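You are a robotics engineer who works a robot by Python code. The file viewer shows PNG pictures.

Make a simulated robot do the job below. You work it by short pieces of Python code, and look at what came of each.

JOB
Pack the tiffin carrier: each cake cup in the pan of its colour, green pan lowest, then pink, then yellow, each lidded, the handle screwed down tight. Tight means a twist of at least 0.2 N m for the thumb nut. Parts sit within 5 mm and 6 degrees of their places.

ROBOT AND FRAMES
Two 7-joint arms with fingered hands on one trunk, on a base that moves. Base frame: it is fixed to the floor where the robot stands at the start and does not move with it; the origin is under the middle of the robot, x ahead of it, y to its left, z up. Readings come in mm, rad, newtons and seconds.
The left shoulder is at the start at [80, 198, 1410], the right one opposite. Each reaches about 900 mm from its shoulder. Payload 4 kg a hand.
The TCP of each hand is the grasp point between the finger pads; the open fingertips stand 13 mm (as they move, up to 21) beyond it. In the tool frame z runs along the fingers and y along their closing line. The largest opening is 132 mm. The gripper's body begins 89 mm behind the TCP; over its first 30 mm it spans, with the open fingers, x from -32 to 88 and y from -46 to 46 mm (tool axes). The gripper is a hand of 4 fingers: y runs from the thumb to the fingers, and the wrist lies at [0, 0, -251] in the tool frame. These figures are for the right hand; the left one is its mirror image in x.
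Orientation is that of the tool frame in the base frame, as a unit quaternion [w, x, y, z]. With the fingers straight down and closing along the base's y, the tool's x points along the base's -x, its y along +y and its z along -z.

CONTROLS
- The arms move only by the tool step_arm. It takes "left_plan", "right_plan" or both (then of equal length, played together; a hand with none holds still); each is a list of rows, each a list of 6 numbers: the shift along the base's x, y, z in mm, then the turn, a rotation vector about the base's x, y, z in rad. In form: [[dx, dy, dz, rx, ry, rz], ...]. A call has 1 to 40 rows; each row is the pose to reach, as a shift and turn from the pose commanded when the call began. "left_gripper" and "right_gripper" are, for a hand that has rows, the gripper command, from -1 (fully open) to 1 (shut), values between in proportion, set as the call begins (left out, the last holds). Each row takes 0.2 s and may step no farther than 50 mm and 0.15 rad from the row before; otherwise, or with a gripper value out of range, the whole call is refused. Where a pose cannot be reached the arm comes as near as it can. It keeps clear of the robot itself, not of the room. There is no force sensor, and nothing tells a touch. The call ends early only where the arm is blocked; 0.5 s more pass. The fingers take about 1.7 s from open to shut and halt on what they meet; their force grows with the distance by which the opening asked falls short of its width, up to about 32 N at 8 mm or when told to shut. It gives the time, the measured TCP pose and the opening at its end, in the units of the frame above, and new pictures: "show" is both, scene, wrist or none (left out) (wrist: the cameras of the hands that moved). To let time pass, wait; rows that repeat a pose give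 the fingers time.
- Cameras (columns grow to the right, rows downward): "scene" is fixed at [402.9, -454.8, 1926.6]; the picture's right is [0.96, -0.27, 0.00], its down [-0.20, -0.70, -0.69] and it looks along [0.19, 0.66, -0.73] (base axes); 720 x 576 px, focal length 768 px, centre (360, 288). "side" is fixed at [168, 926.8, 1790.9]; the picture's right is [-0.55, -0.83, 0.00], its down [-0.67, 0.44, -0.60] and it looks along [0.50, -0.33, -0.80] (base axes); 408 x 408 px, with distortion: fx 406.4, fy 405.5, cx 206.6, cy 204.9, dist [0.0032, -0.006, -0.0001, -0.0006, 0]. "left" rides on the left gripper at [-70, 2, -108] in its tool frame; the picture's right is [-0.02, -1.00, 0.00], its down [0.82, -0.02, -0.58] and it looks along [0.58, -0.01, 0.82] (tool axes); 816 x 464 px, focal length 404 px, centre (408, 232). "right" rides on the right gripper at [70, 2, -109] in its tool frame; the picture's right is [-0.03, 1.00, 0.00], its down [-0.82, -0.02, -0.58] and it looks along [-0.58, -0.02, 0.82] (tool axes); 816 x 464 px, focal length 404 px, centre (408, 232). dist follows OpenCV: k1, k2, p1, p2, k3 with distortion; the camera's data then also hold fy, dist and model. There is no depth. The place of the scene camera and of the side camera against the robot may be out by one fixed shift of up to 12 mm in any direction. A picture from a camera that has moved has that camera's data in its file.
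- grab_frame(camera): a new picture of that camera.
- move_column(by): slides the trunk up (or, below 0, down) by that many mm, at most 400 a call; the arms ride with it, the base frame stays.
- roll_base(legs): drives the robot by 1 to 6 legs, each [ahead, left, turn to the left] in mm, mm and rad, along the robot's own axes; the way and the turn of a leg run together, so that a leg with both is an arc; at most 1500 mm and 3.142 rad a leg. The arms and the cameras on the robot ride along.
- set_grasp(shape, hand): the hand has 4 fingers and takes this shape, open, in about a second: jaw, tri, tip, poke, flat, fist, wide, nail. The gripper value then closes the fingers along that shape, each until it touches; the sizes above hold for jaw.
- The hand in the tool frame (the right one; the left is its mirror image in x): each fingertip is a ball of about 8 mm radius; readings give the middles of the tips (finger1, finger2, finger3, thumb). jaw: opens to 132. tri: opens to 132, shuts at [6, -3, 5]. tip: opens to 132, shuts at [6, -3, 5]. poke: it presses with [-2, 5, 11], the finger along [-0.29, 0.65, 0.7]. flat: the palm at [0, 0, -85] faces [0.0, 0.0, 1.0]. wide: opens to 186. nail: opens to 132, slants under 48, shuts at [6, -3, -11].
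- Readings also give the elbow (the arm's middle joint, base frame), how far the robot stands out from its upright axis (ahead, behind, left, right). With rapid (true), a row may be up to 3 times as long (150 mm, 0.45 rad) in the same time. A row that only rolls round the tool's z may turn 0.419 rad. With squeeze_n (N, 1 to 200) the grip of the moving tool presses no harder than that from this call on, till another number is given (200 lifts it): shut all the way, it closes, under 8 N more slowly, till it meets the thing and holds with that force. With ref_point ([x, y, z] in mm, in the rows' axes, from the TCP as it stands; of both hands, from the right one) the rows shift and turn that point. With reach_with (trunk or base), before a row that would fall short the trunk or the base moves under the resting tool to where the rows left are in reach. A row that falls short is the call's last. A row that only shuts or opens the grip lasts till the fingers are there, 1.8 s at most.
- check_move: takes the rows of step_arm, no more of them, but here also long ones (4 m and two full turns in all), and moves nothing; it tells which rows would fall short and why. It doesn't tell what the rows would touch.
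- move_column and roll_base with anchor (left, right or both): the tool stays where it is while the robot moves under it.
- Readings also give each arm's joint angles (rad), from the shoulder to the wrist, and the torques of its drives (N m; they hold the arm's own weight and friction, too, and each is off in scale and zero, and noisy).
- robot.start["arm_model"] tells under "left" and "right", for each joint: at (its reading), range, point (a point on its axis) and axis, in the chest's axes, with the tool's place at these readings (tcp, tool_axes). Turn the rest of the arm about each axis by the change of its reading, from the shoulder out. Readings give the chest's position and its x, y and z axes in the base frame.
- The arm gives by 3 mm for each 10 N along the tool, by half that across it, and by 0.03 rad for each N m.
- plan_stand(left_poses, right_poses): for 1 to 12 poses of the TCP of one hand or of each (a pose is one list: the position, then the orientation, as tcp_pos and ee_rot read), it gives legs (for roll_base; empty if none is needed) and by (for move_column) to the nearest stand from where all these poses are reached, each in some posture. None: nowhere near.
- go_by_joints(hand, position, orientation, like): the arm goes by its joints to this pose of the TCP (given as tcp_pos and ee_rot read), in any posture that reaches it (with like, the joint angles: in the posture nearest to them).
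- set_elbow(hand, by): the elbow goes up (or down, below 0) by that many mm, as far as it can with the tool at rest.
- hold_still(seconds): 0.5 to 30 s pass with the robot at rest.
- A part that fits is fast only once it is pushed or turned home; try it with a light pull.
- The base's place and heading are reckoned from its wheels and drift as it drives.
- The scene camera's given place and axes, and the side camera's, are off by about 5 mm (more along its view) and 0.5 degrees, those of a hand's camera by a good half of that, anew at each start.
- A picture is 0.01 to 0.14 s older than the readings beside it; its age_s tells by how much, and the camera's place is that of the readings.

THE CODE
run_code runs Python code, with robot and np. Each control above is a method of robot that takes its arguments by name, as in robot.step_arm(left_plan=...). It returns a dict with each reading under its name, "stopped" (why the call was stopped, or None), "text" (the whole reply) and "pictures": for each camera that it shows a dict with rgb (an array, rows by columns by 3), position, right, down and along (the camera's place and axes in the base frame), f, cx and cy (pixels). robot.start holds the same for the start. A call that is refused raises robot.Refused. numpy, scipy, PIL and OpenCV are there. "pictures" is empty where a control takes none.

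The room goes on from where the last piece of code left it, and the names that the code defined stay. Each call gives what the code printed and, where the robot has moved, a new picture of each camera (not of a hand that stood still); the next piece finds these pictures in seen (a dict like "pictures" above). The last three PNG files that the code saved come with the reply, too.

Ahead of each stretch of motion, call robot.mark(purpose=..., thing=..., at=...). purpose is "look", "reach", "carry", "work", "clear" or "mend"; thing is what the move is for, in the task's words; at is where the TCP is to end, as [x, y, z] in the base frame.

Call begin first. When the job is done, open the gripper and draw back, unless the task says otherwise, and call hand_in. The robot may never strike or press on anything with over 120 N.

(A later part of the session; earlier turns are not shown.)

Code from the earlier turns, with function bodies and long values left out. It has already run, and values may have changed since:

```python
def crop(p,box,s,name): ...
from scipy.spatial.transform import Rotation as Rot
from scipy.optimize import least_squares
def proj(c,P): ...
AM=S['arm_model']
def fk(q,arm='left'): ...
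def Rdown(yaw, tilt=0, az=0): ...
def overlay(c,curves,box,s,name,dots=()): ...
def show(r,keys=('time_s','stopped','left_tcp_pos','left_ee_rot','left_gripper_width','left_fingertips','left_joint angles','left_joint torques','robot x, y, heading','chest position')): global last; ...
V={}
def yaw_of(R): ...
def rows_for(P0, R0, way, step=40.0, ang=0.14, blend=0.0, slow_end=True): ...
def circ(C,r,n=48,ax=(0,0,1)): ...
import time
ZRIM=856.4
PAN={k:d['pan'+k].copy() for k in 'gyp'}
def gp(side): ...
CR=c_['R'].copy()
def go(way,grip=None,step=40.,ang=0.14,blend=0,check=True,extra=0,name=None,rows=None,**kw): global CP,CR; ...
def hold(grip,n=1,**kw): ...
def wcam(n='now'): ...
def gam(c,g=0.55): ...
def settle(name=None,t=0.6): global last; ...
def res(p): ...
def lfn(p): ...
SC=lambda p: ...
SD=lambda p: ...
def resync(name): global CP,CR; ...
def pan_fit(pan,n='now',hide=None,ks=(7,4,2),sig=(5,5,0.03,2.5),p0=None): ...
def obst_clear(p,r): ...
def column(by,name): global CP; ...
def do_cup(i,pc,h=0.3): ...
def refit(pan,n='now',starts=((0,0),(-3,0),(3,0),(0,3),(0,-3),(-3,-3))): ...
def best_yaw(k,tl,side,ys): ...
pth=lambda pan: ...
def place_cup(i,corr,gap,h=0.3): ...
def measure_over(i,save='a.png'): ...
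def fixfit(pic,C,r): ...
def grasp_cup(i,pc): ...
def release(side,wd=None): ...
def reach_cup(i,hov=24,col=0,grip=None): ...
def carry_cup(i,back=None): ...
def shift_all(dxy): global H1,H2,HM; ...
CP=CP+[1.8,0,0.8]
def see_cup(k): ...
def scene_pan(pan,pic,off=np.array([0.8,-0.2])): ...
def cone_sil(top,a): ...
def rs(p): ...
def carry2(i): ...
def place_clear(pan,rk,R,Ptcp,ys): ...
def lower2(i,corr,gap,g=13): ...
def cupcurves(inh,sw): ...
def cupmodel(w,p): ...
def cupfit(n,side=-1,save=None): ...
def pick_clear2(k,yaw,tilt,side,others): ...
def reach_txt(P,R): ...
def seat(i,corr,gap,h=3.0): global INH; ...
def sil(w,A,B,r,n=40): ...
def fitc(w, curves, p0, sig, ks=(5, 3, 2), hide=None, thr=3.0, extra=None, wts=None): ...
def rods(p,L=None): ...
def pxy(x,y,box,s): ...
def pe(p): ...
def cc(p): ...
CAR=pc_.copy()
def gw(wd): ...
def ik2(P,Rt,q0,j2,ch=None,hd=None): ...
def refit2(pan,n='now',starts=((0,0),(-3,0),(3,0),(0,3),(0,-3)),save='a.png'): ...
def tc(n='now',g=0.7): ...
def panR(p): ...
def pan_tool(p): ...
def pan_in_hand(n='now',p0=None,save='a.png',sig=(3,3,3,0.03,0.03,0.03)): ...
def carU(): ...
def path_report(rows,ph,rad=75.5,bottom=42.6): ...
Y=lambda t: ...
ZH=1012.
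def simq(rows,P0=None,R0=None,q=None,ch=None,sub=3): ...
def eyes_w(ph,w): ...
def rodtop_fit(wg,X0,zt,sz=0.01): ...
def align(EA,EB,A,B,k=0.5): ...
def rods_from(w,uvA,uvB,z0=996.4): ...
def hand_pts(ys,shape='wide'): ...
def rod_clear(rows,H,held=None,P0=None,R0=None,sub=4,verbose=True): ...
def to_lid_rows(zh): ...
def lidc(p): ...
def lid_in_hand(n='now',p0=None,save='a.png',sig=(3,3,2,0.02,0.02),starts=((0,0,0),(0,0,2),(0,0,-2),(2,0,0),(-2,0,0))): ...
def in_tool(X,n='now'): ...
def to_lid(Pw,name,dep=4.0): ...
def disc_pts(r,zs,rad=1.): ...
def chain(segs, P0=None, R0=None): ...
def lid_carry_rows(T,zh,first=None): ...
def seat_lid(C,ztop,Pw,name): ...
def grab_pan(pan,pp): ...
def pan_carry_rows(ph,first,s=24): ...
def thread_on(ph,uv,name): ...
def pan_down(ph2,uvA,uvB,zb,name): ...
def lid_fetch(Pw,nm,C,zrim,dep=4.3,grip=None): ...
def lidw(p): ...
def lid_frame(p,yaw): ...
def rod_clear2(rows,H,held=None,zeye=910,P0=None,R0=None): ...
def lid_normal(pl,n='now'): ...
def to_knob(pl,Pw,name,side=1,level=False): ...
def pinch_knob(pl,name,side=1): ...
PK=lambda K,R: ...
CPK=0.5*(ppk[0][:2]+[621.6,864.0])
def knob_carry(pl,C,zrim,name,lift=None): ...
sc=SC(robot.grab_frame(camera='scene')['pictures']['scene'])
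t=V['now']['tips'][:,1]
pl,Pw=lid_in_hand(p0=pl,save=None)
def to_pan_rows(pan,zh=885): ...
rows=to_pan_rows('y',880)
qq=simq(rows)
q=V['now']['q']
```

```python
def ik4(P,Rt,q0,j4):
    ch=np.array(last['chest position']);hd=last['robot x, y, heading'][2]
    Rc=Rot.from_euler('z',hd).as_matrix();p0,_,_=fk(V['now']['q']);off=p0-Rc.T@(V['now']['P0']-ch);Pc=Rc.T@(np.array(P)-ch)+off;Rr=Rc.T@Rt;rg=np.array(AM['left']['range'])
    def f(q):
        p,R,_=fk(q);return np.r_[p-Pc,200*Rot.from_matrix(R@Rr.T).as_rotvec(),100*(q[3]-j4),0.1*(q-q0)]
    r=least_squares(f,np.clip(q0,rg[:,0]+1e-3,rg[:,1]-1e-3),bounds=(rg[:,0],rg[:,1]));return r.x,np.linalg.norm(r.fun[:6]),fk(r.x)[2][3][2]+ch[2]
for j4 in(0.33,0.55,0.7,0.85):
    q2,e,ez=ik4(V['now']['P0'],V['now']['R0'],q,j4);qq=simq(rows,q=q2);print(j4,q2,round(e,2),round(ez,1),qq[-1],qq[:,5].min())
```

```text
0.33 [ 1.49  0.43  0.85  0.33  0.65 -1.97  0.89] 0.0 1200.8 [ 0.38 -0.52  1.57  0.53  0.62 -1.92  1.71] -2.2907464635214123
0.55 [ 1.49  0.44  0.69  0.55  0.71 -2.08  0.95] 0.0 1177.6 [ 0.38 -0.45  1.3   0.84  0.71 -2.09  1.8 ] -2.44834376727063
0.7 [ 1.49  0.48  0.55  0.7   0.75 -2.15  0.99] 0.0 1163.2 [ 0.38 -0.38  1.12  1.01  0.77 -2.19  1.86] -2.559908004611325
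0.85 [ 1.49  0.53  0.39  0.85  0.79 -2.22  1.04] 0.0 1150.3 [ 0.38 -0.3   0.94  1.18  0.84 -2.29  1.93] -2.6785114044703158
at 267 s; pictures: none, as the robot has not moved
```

```python
robot.mark(purpose='reach',thing='yellow pan',at=[float(PAN['y'][0]),float(PAN['y'][1]),847.])
go(None,rows=rows,grip=gw(166),name='y_hov');settle();print(last['left_elbow'],V['now']['tips'][:,1])
q=V['now']['q'];q2,e,ez=ik4(V['now']['P0'],V['now']['R0'],q,1.0);by=ez-fk(q)[2][3][2]-last['chest position'][2];print(q2,by)
if by<-15:
    r=robot.set_elbow(hand='left',by=float(by));show(r,('stopped','left_joint angles','left_elbow'));time.sleep(0.5);resync('y_elb')
pp=refit2('y')
```

```text
y_hov t 270.4 n 16 cmd [612.  346.1 880. ] err [-1.9  1.1 -0.8] [ 3.  2. -1.] w 165.0 q [0.37, -0.55, 1.54, 0.6, 0.63, -1.94, 1.71] chest z 1367.2
  settled t 270.4 moved [0. 0. 0.] err [-1.9  1.1 -0.8] [ 3.  2. -1.] w 165.0
[319.2, 443.9, 1162.5] [ 91.3  91.2 -91.  -91.5]
[ 0.37 -0.42  1.16  1.    0.76 -2.17  1.85] -47.65154427285256
stopped None
left_joint angles [0.377, -0.415, 1.161, 1.004, 0.759, -2.173, 1.84]
left_elbow [317.8, 443.9, 1116.7]
y_elb [610.63 347.59 881.06] 133.3 [0.38, -0.42, 1.16, 1.0, 0.76, -2.17, 1.84] [60.9, 367.9, 1367.1] [317.8, 443.9, 1116.7]
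pan y [613.05 346.38] [1.08 0.33] 11.25 0.5 0.25 257
at 271 s; pictures: scene, left, side, a.png
```

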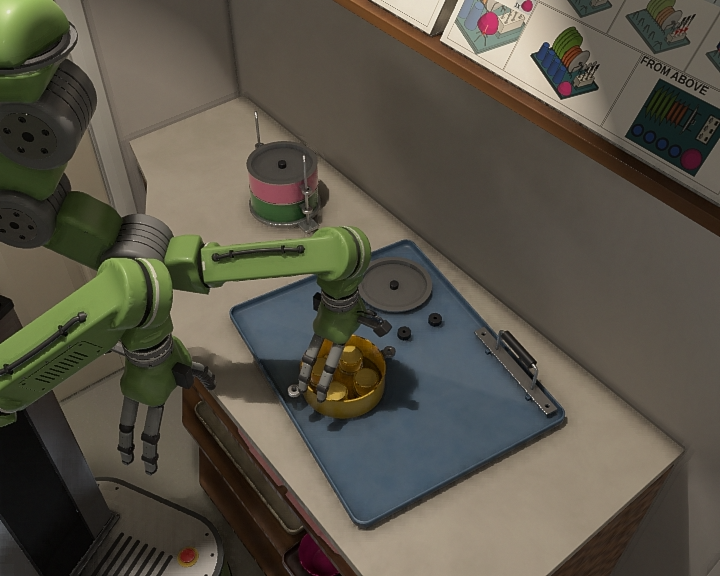

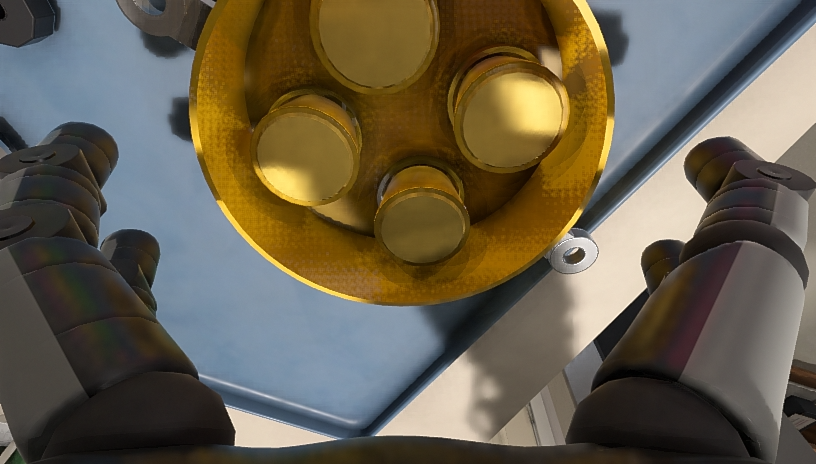

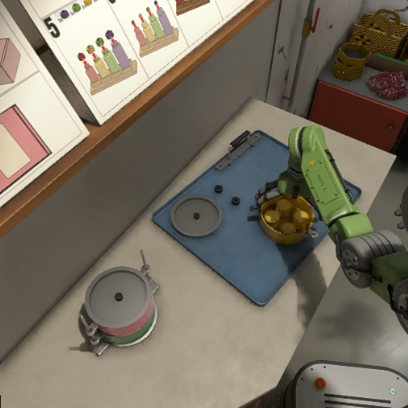

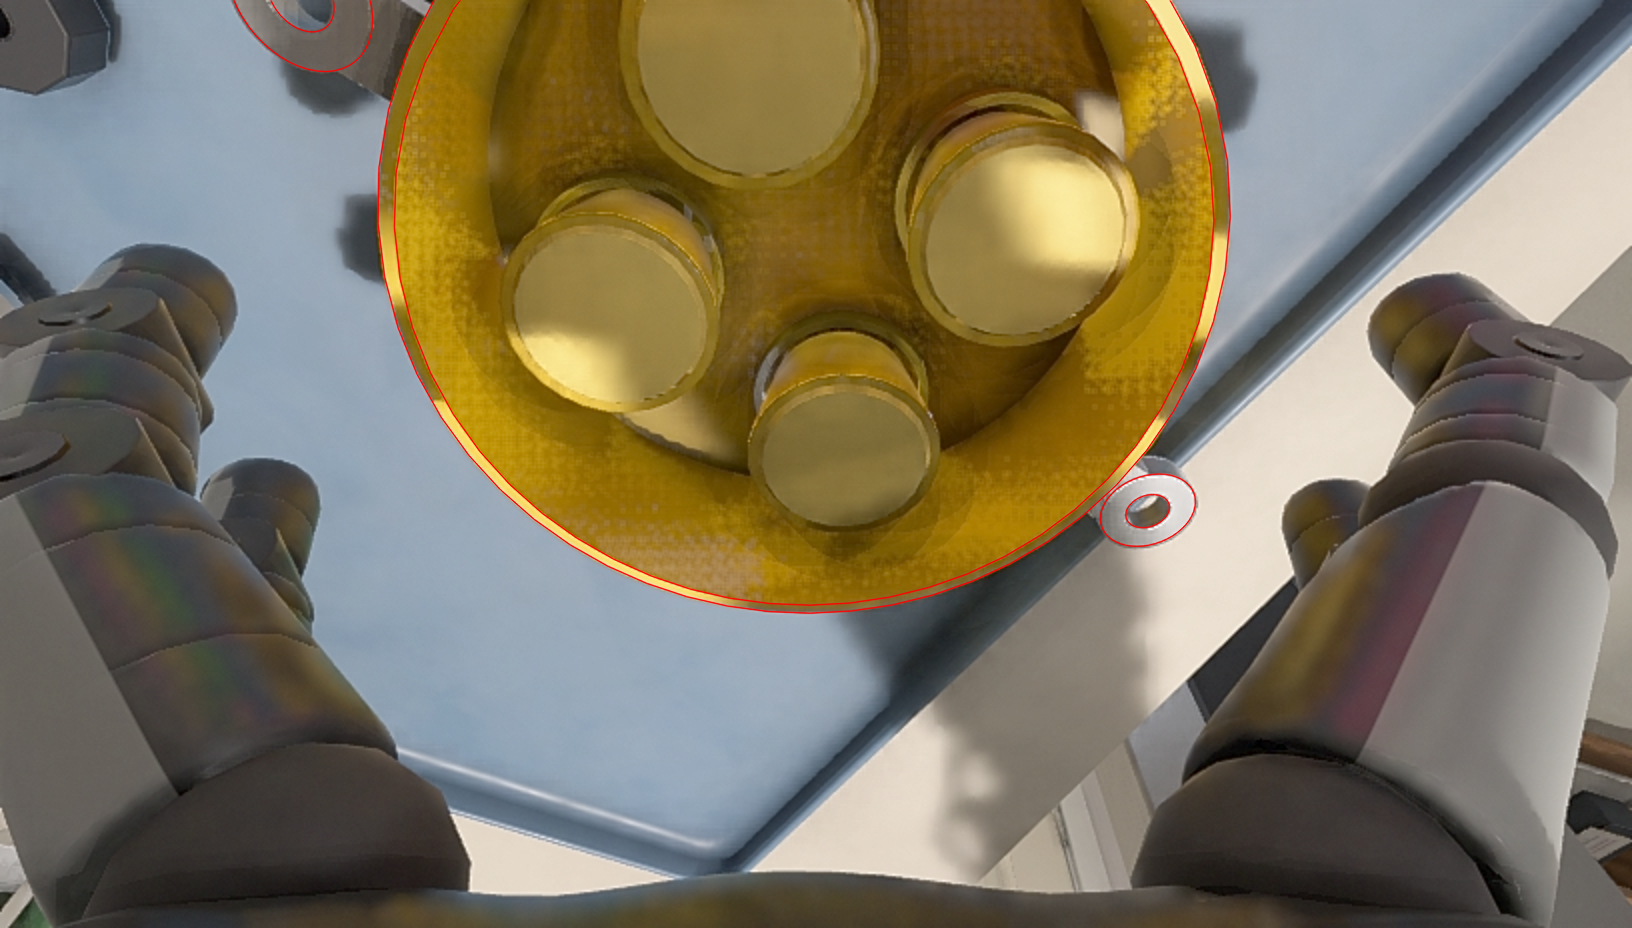

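```python
def grab_pan(pan,pp):
    PAN[pan]=pp[:3].copy();err=V['now']['P0']-CP;R=Rdown(np.degrees(pp[2])+122);T=np.r_[pp[:2],ZRIM+pp[3]*0.5-10.2]-0.5*err
    go([(np.r_[T[:2],CP[2]-14],R),(T,R)],step=20,name=pan+'_at');settle()
    p=pan_in_hand(save=None)
    if abs(p[0])>1.3 or not -13<p[2]<-8:
        e=np.array([p[0],0.5*p[1],p[2]+10.2]);go([(CP+CR@e,CR)],step=6);settle();p=pan_in_hand(save=None)
    assert -13<p[2]<-7.5 and np.linalg.norm(p[:2])<3 and abs(p[0])<1.8
    hold(gw(128),squeeze_n=24,name=pan+'_grip');settle();print(V['now']['tips'][:,1]);return pan_in_hand(p0=p)
ph=grab_pan('y',pp)
def pan_carry_rows(ph,first,s=24):
    u,n=carU();C=CAR[:2];yf=np.degrees(CAR[2])+180+np.degrees(ph[3])-360;y0=yaw_of(CR);Y=lambda t:Rdown(y0+t*(yf-y0));off=(Y(1)@ph[:3])[:2];C=C-off
    way=[(P,Y(t)) for P,t in first]+[(np.array([560,700,980.]),Y(0.86)),(np.r_[C-102*n-66*u,1012],Y(0.98)),(np.r_[C-80*n-14*u,ZH+3],Y(1)),(np.r_[C-48*n,ZH],Y(1)),(np.r_[C-s*n,ZH],Y(1))]
    return [[0,0,7.,0,0,0]]+rows_for(CP,CR,way,step=34,ang=0.12,blend=14)
rows=pan_carry_rows(ph,[(CP+[2,4,42],0),(np.array([650,450,905.]),0.25),(np.array([634,585,935.]),0.58)])
qq=simq(rows);print(qq[::2]);m=rod_clear2(rows,hand_pts([79]*4),disc_pts(74.5,(-8,15,42)),zeye=912);path_report(rows[8:],ph)
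```

```text
y_at t 272.2 n 3 cmd [613.1 346.4 846.5] err [ 1.8  0.  -2.2] [1. 4. 2.] w 165.0 q [0.38, -0.35, 1.06, 0.96, 0.69, -2.05, 1.77] chest z 1367.2
  settled t 272.2 moved [0. 0. 0.] err [ 1.8  0.  -2.2] [1. 4. 2.] w 165.0
  pan in hand [  2.15  -1.48 -11.07] [122.15  -0.1   -0.54] 0.28 170
v146 t 272.8 n 1 cmd [611.  347.4 847.3] err [ 0.7 -0.7 -1.1] [-1.  0.  1.] w 165.0 q [0.38, -0.37, 1.06, 0.97, 0.69, -2.05, 1.77] chest z 1367.2
  settled t 272.8 moved [0. 0. 0.] err [ 0.7 -0.7 -1.1] [-1.  0.  1.] w 165.0
  pan in hand [ -0.33  -0.25 -10.14] [122.2   -0.1   -0.38] 0.25 183
y_grip t 274.1 n 1 cmd [611.  347.4 847.3] err [ 0.9 -0.5 -1. ] [-1.  0. -1.] w 145.6 q [0.38, -0.37, 1.07, 0.97, 0.69, -2.05, 1.77] chest z 1367.2
  settled t 274.1 moved [0. 0. 0.] err [ 0.9 -0.5 -1. ] [-1.  0. -1.] w 145.6
[ 78.1  77.  -78.3 -79.3]
  pan in hand [-0.69 -0.15 -9.5 ] [121.99  -0.08  -0.42] 0.24 166
[[ 0.38 -0.38  1.09  0.97  0.71 -2.08  1.79]
 [ 0.42 -0.41  1.18  0.99  0.78 -2.21  1.78]
 [ 0.58 -0.35  1.14  1.01  0.82 -2.27  1.44]
 [ 0.74 -0.32  1.12  1.04  0.87 -2.34  1.11]
 [ 0.9  -0.3   1.11  1.09  0.93 -2.43  0.79]
 [ 1.06 -0.3   1.12  1.13  1.01 -2.53  0.51]
 [ 1.22 -0.33  1.16  1.17  1.12 -2.67  0.29]
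 [ 1.37 -0.3   1.21  1.14  1.24 -2.8   0.08]
 [ 1.49 -0.16  1.23  0.99  1.3  -2.86 -0.13]
 [ 1.57  0.14  0.97  0.94  1.25 -2.81 -0.28]
 [ 1.54  0.38  0.73  0.9   1.13 -2.68 -0.37]]
  clearance [342, 340, 328, 298, 267, 236, 205, 173, 142, 111, 86, 65, 50, 37, 27, 27, 25, 22, 19, 13, 11]
[638. 548. 927.] 93 wall [329. 150.] eyes [194. 268.] wrist 440 -189 j1 0.91
[634. 580. 934.] 87 wall [297. 119.] eyes [159. 244.] wrist 440 -182 j1 0.99
[620. 607. 944.] 82 wall [269.  94.] eyes [138. 220.] wrist 432 -173 j1 1.07
[603. 633. 954.] 77 wall [242.  73.] eyes [125. 198.] wrist 423 -162 j1 1.15
[586. 659. 964.] 71 wall [215.  56.] eyes [121. 177.] wrist 417 -152 j1 1.23
[570. 685. 974.] 66 wall [190.  45.] eyes [124. 159.] wrist 413 -142 j1 1.3
[558. 713. 986.] 61 wall [164.  36.] eyes [129. 140.] wrist 415 -130 j1 1.38
[ 553.  742. 1000.] 57 wall [136.  27.] eyes [135. 121.] wrist 425 -117 j1 1.44
[ 549.  772. 1011.] 53 wall [107.  26.] eyes [107. 103.] wrist 440 -105 j1 1.5
[ 550.  804. 1014.] 52 wall [75. 28.] eyes [81. 80.] wrist 463 -102 j1 1.55
[ 560.  834. 1014.] 52 wall [44. 30.] eyes [55. 55.] wrist 492 -102 j1 1.57
[ 587.  852. 1012.] 52 wall [22. 22.] eyes [23. 23.] wrist 523 -104 j1 1.56
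[ 599.  857. 1012.] 52 wall [18. 19.] eyes [10. 10.] wrist 534 -104 j1 1.55
at 274 s; pictures: scene, left, side, a.png
```

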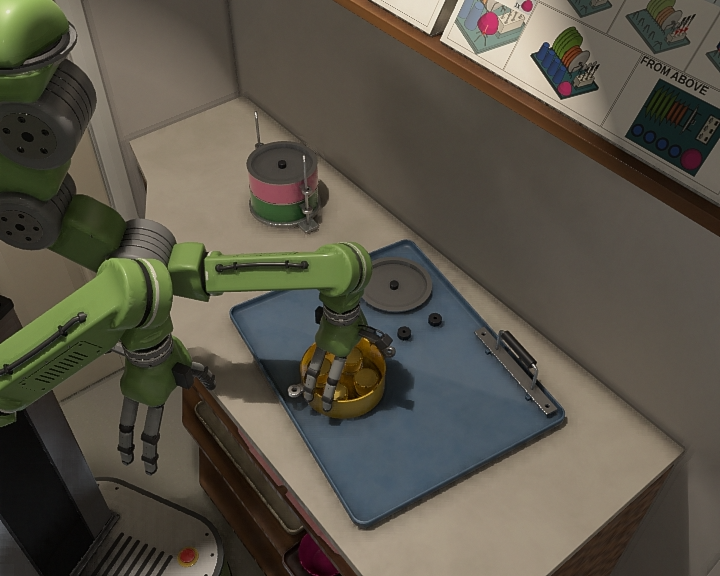

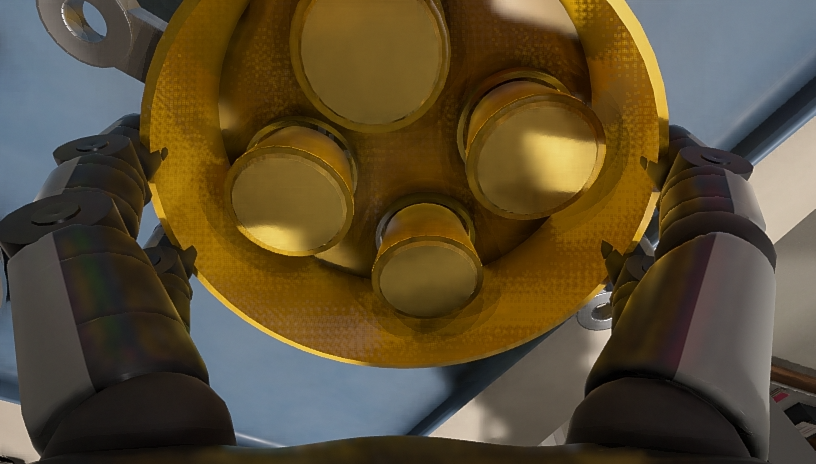

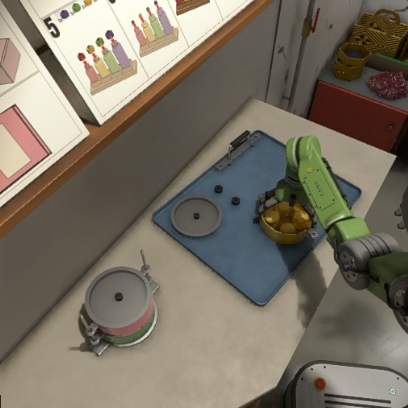

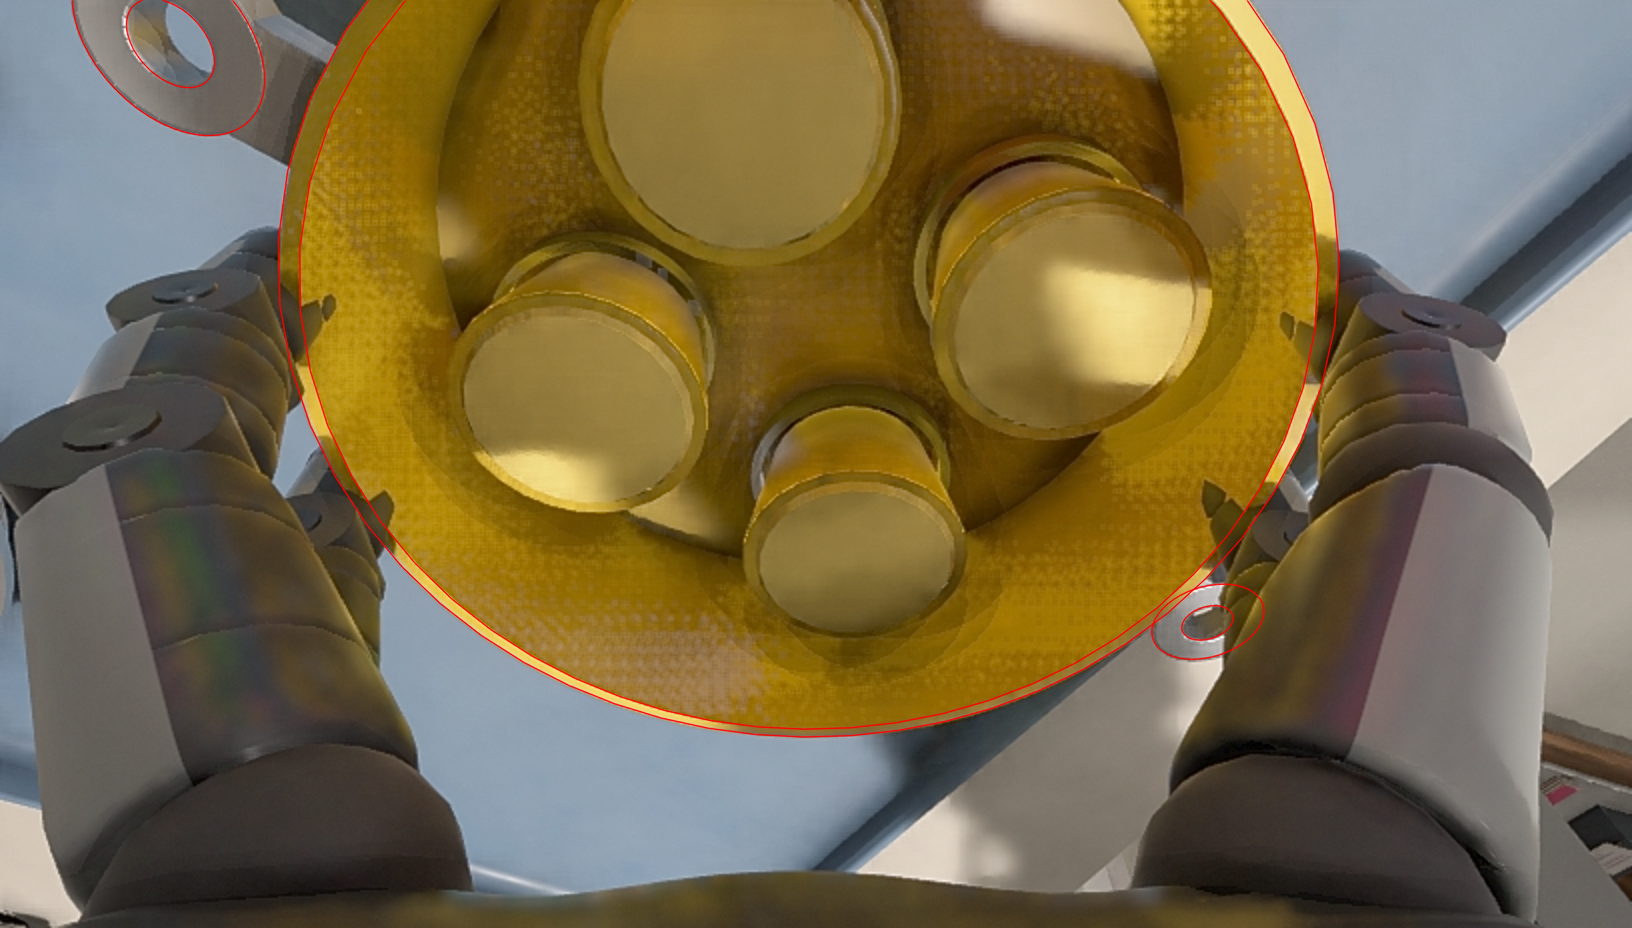

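```python
robot.mark(purpose='carry',thing='yellow pan',at=[621.,864.5,962.])
go(None,rows=rows,name='y_pre');settle(t=0.8)
ph=pan_in_hand(p0=ph,save=None);w=wcam();A,B=rods(CAR);print(proj(w,np.r_[B,CAR[5]]))
overlay(gam(w,0.8),[(circ(np.r_[B,CAR[5]],2.0),(255,0,0))],(80,50,170,130),10,'a.png')
```

```text
y_pre t 278.8 n 21 cmd [ 598.9  856.9 1012. ] err [ 1.1 -1.9 -1.1] [-2.  1. -3.] w 143.5 q [1.54, 0.29, 0.92, 0.68, 0.92, -2.42, -0.58] chest z 1391.6
  settled t 278.8 moved [0. 0. 0.] err [ 1.1 -1.9 -1.1] [-2.  1. -3.] w 143.5
  pan in hand [-0.84 -0.05 -8.79] [121.86  -0.06  -0.16] 0.27 159
[[113.63  91.6 ]]
at 279 s; pictures: scene, left, side, a.png
```

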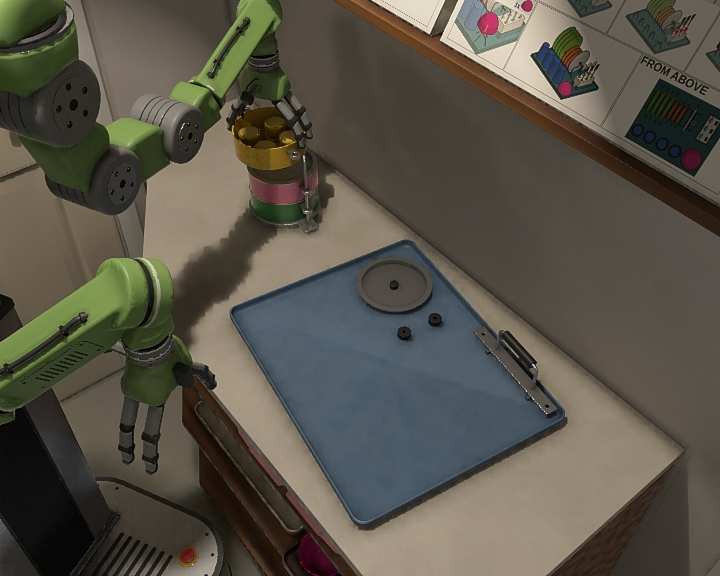

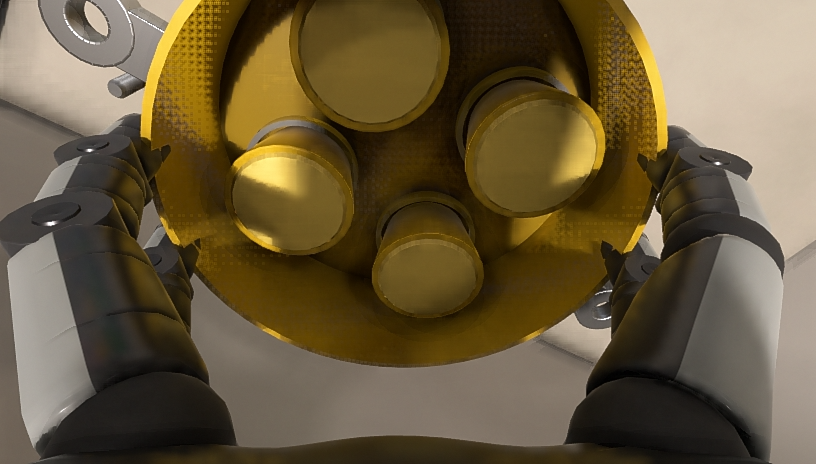

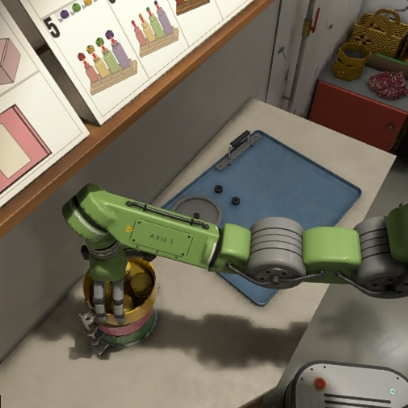

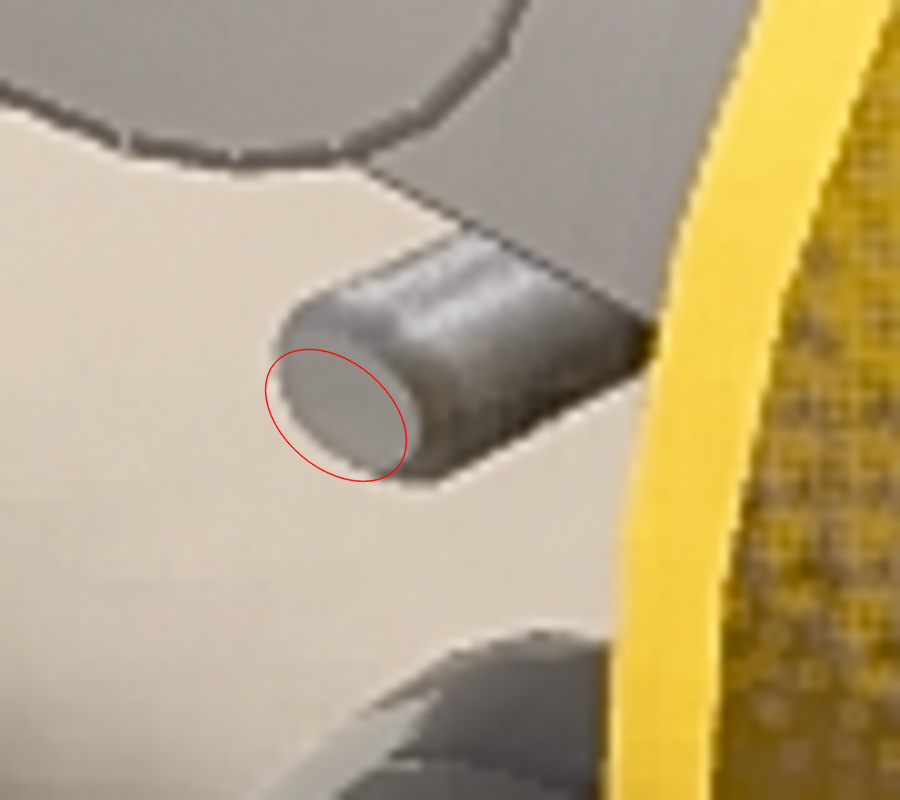

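```python
ph2=thread_on(ph,(115.2,90.2),'y_on')
```

```text
B [652.2  776.29 996.2    2.01   2.93] 0.13 58 vs [652.87 776.29]
  need [21.01 10.27] 0.04 err [ 1.08 -1.9  -1.08] [-2.2   1.32 -3.1 ]
   [ 567.48  942.67 1010.02] [ 631.3   766.   1010.77] [21.55  9.32] -0.0008756283639049631 -15.7407385000119
y_on t 280.5 n 6 cmd [620.4 866.2 996.3] err [ 2.2 -1.4 -1.5] [-0. -2. -1.] w 142.9 q [1.52, 0.41, 0.77, 0.64, 0.84, -2.3, -0.64] chest z 1391.6
  settled t 280.5 moved [0. 0. 0.] err [ 2.2 -1.4 -1.5] [-0. -2. -1.] w 142.9
  pan in hand [-0.87 -0.11 -8.65] [121.85  -0.05   0.  ] 0.24 163
[ 0.62  1.45  0.12 -0.2  -0.15  0.13 -0.06]
at 281 s; pictures: scene, left, side, a.png, b.png
```

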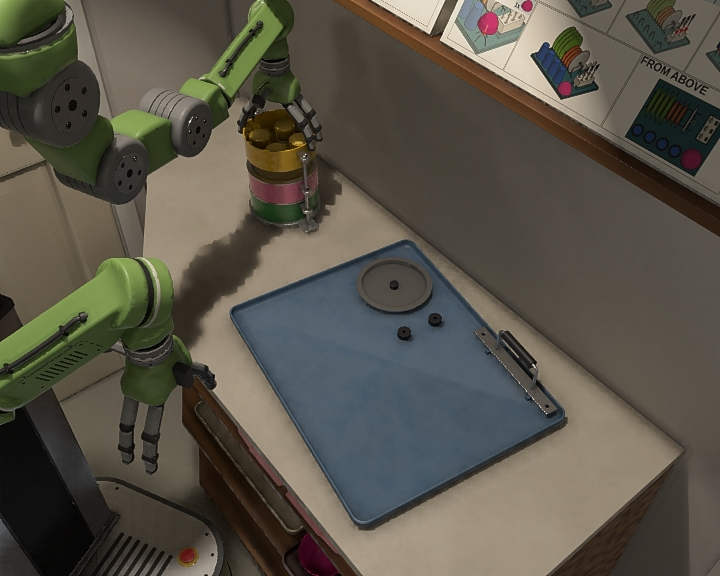

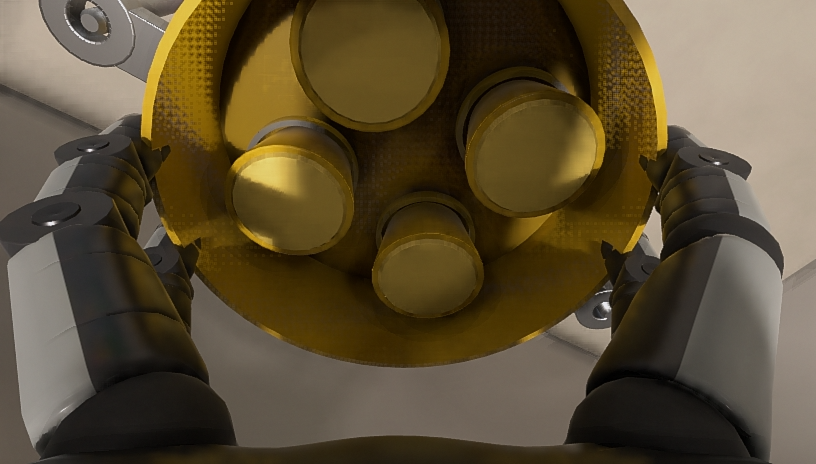

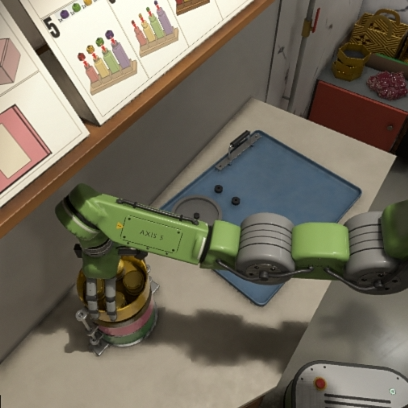

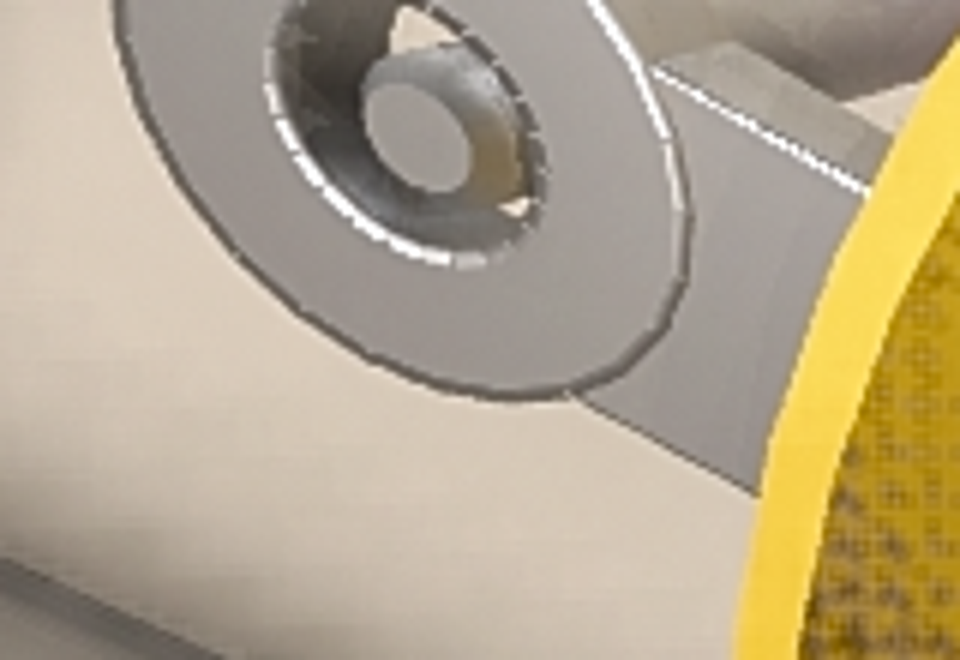

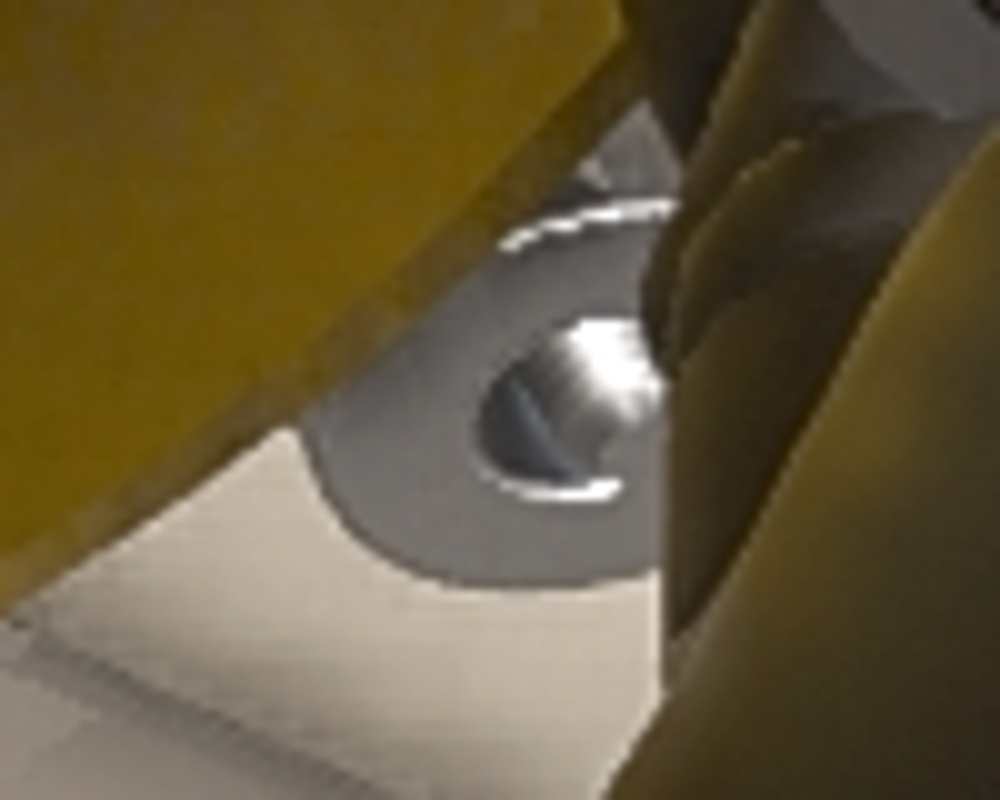

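```python
ph3,pr3=pan_down(ph2,(610.5,315),(89.5,23),920.2,'y_down')
```

```text
rods [620.66 865.16] 109.93 996.5 [-0.02 -0.02  0.01  0.    0.33]
   [-1.34  1.03] [-1.43  0.99] 993.9804920414962 994.2834446479808
  need [-1.38  1.01] -0.03 err [ 2.24 -1.43 -1.47] [-0.21 -2.02 -0.62]
  tilt [ 0.16 -0.04] [0. 0. 0.]
y_down t 282.0 n 5 cmd [620.4 866.4 963. ] err [2.  0.7 0.3] [-2. -2.  0.] w 143.0 q [1.52, 0.44, 0.67, 0.65, 0.77, -2.18, -0.72] chest z 1391.2
  settled t 282.0 moved [0. 0. 0.] err [2.  0.7 0.3] [-2. -2.  0.] w 143.0
  pan in hand [-0.94 -0.11 -8.72] [121.73  -0.02  -0.18] 0.2 156
  dtq [-0.51 -1.46 -2.43 -2.02  0.08 -0.06  0.05] [589.43 954.6  962.41] [653.94 778.19 962.97] bottom 921.0983016373539
at 282 s; pictures: scene, left, side, b.png
```

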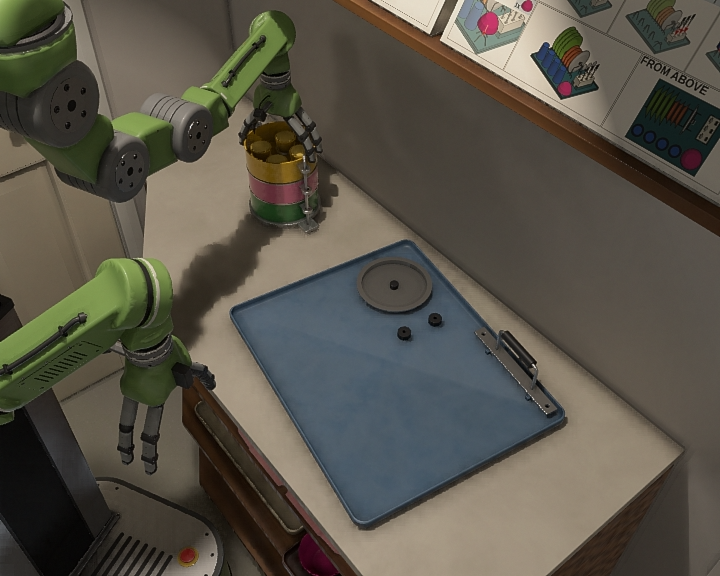

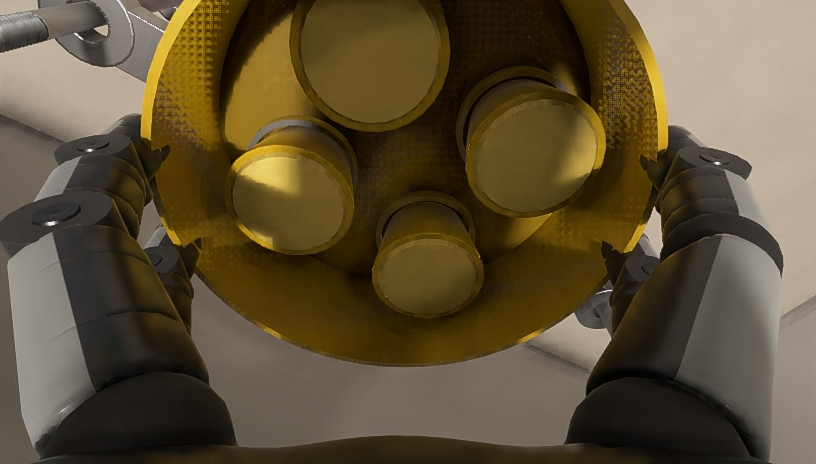

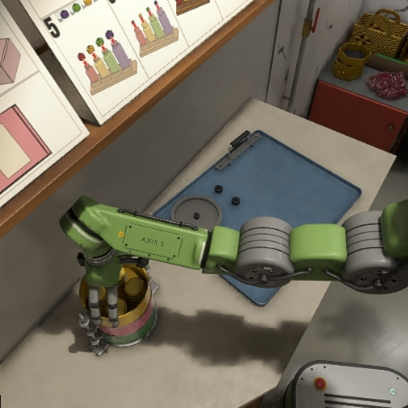

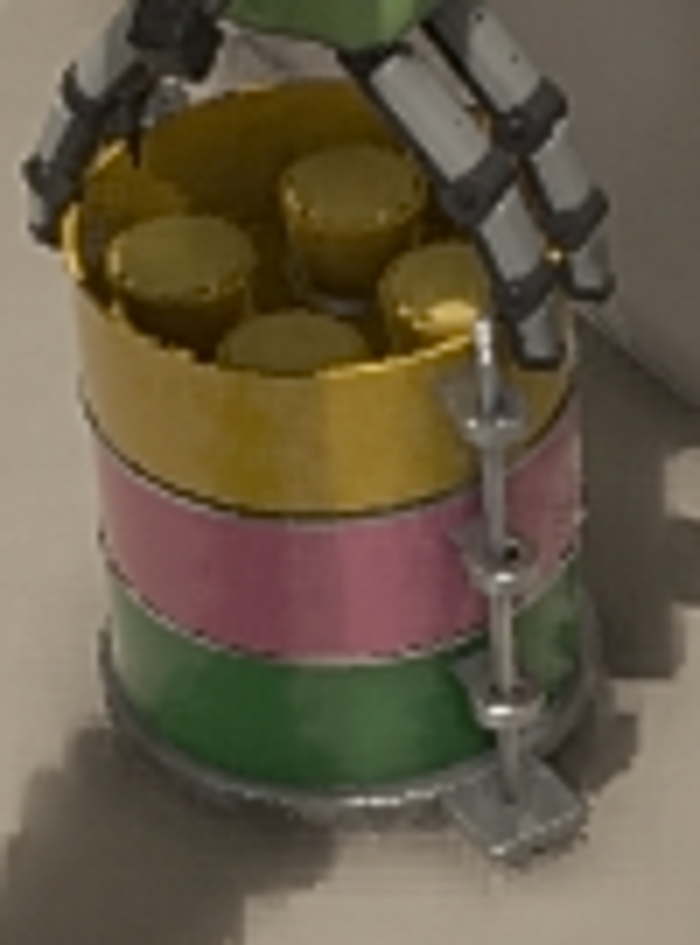

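```python
robot.mark(purpose='clear',thing='yellow pan',at=list(CP+[0,0,55]))
hold(gw(166),name='y_rel');settle();t=V['now']['tips'][:,1];print(t);assert abs(t).min()>86
ph4=pan_in_hand(p0=ph3,save=None);w=wcam();YP=w['P']+w['R']@ph4[:3];print('rim',YP,eyes_w(ph4,w))
# rise with the fingers still open, then narrow them on the way
R3=Rdown(103);L3=np.array([776.,549.6,818.3]);Ph=L3+[0,0,20]-R3@gp(1);y0=yaw_of(CR);Y=lambda t:Rdown(y0+t*(103-y0));C=CP[:2];L=lambda t:C+t*(Ph[:2]-C)
robot.mark(purpose='reach',thing='lid',at=list(L3-R3@np.array([18.2,0,2.6])))
way=[(np.r_[C,1005],CR),(np.r_[L(0.08),1026],Y(0.02)),(np.r_[L(0.3),1028],Y(0.3)),(np.r_[L(0.56),1012],Y(0.65)),(np.r_[L(0.96),Ph[2]+35],Y(0.98)),(Ph,Y(1))]
rows=rows_for(CP,CR,way,step=44,blend=10);print(np.round(CP+np.array(rows)[:4,:3]));rod_clear(rows,hand_pts([91]*4));rod_clear(rows,hand_pts([60]*4,'jaw'));rod_clear(rows,hand_pts([27]*4,'jaw'));print(simq(rows)[::3]);print(robot.check_move(left_plan=rows)['text'][:130])
```

```text
y_rel t 283.5 n 1 cmd [620.4 866.4 963. ] err [ 1.6 -0.7 -1.2] [-2. -2.  0.] w 166.1 q [1.52, 0.43, 0.67, 0.65, 0.77, -2.18, -0.72] chest z 1391.1
  settled t 283.5 moved [0. 0. 0.] err [ 1.6 -0.7 -1.2] [-2. -2.  0.] w 166.1
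[ 90.6  90.7 -91.4 -91.3]
  pan in hand [ -0.11  -0.57 -10.81] [121.62   0.08   0.13] 0.21 173
rim [621.49 865.94 972.55] [array([589.06, 954.09, 963.36]), array([653.92, 777.81, 963.14])]
[[ 620.  866.  988.]
 [ 629.  848. 1020.]
 [ 646.  812. 1027.]
 [ 664.  775. 1028.]]
  rod clearance [18, 22, 42, 73, 51, 47, 56, 83, 112, 143, 177, 208, 228]
  rod clearance [23, 18, 20, 41, 22, 21, 47, 83, 114, 146, 178, 208, 228]
  rod clearance [33, 34, 18, 19, 15, 22, 54, 86, 116, 147, 178, 208, 228]
[[ 1.52  0.42  0.74  0.64  0.81 -2.26 -0.66]
 [ 1.33  0.25  1.05  0.57  0.91 -2.41 -0.14]
 [ 1.1   0.19  1.11  0.52  0.83 -2.28  0.37]
 [ 0.93  0.28  0.86  0.48  0.65 -1.98  0.55]
 [ 0.82  0.51  0.5   0.37  0.5  -1.66  0.62]]
every row is in reach
left fingertips at the last pose, as now bent (base frame): [[874.0, 534.0, 848.0], [866.0, 569.0, 848.0], [
at 283 s; pictures: scene, left, side
```

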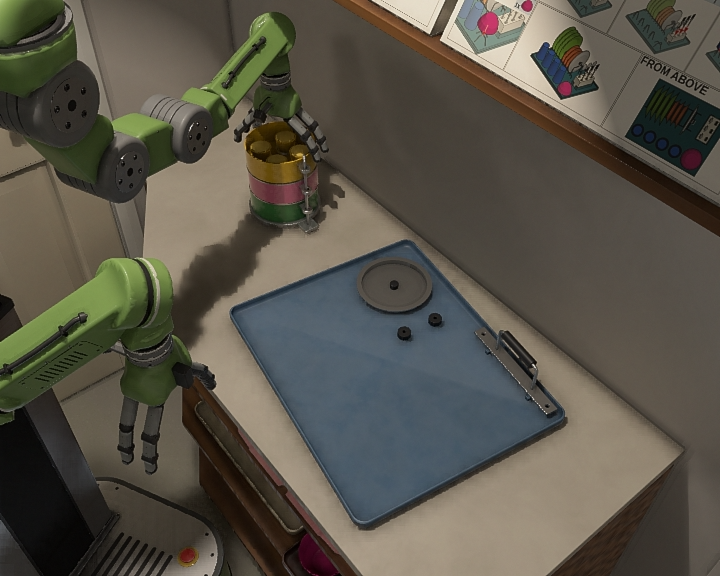

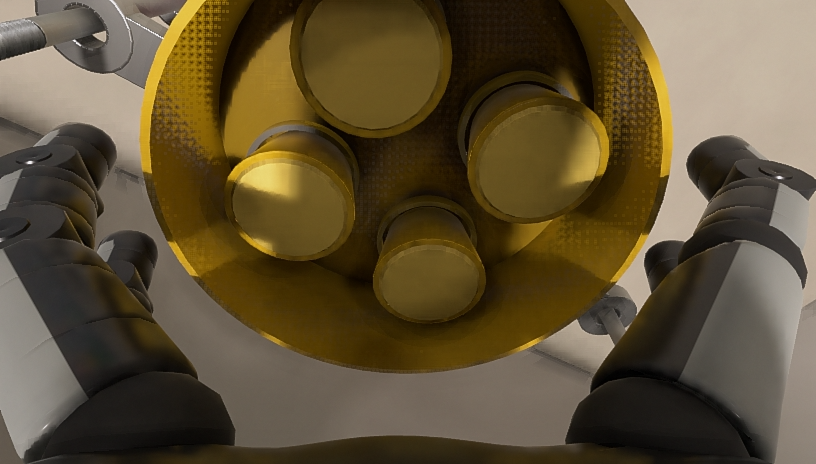

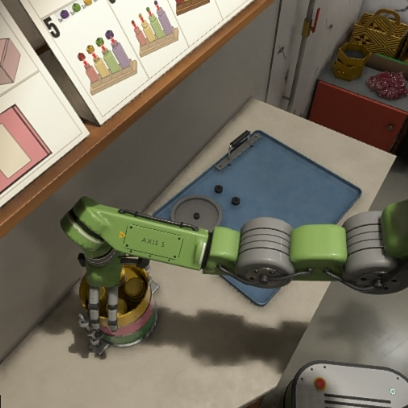

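```python
robot.mark(purpose='clear',thing='yellow pan',at=list(CP+[0,0,42]))
go([(CP+[0,0,42],CR)],step=30,name='y_up')
robot.mark(purpose='reach',thing='lid',at=list(L3-R3@np.array([18.2,0,2.6])))
rows=rows_for(CP,CR,way[1:],step=44,blend=10);m=rod_clear(rows,hand_pts([70]*4,'jaw'));m=min(m,rod_clear(rows,hand_pts([27]*4,'jaw')));assert m>=12
go(None,rows=rows,grip=gw(38),name='L3_hov');settle()
pl,Pw=lid_in_hand(p0=np.r_[in_tool(L3),0,0],starts=((0,0,0),(3,0,0),(-3,0,0),(0,3,0),(0,-3,0)))
```

```text
y_up t 284.4 n 3 cmd [ 620.4  866.4 1005. ] err [ 2.   0.4 -1.9] [-1. -3.  1.] w 165.6 q [1.52, 0.42, 0.79, 0.62, 0.85, -2.31, -0.64] chest z 1391.1
  rod clearance [20, 23, 50, 29, 27, 47, 82, 113, 146, 178, 208, 228]
  rod clearance [35, 18, 19, 15, 22, 54, 86, 116, 147, 178, 208, 228]
L3_hov t 287.3 n 12 cmd [780.1 531.9 843.3] err [ 3.1 -1.  -1.2] [2. 6. 4.] w 37.2 q [0.82, 0.49, 0.54, 0.35, 0.5, -1.66, 0.62] chest z 1390.7
  settled t 287.3 moved [0. 0. 0.] err [ 3.1 -1.  -1.2] [2. 6. 4.] w 37.2
  lid in hand [19.83 -1.91 24.46] [-0.25 -0.1 ] 0.15 178 world [776.68 549.75 817.66] tilt [-0.08  0.06]
at 287 s; pictures: scene, left, side, a.png
```

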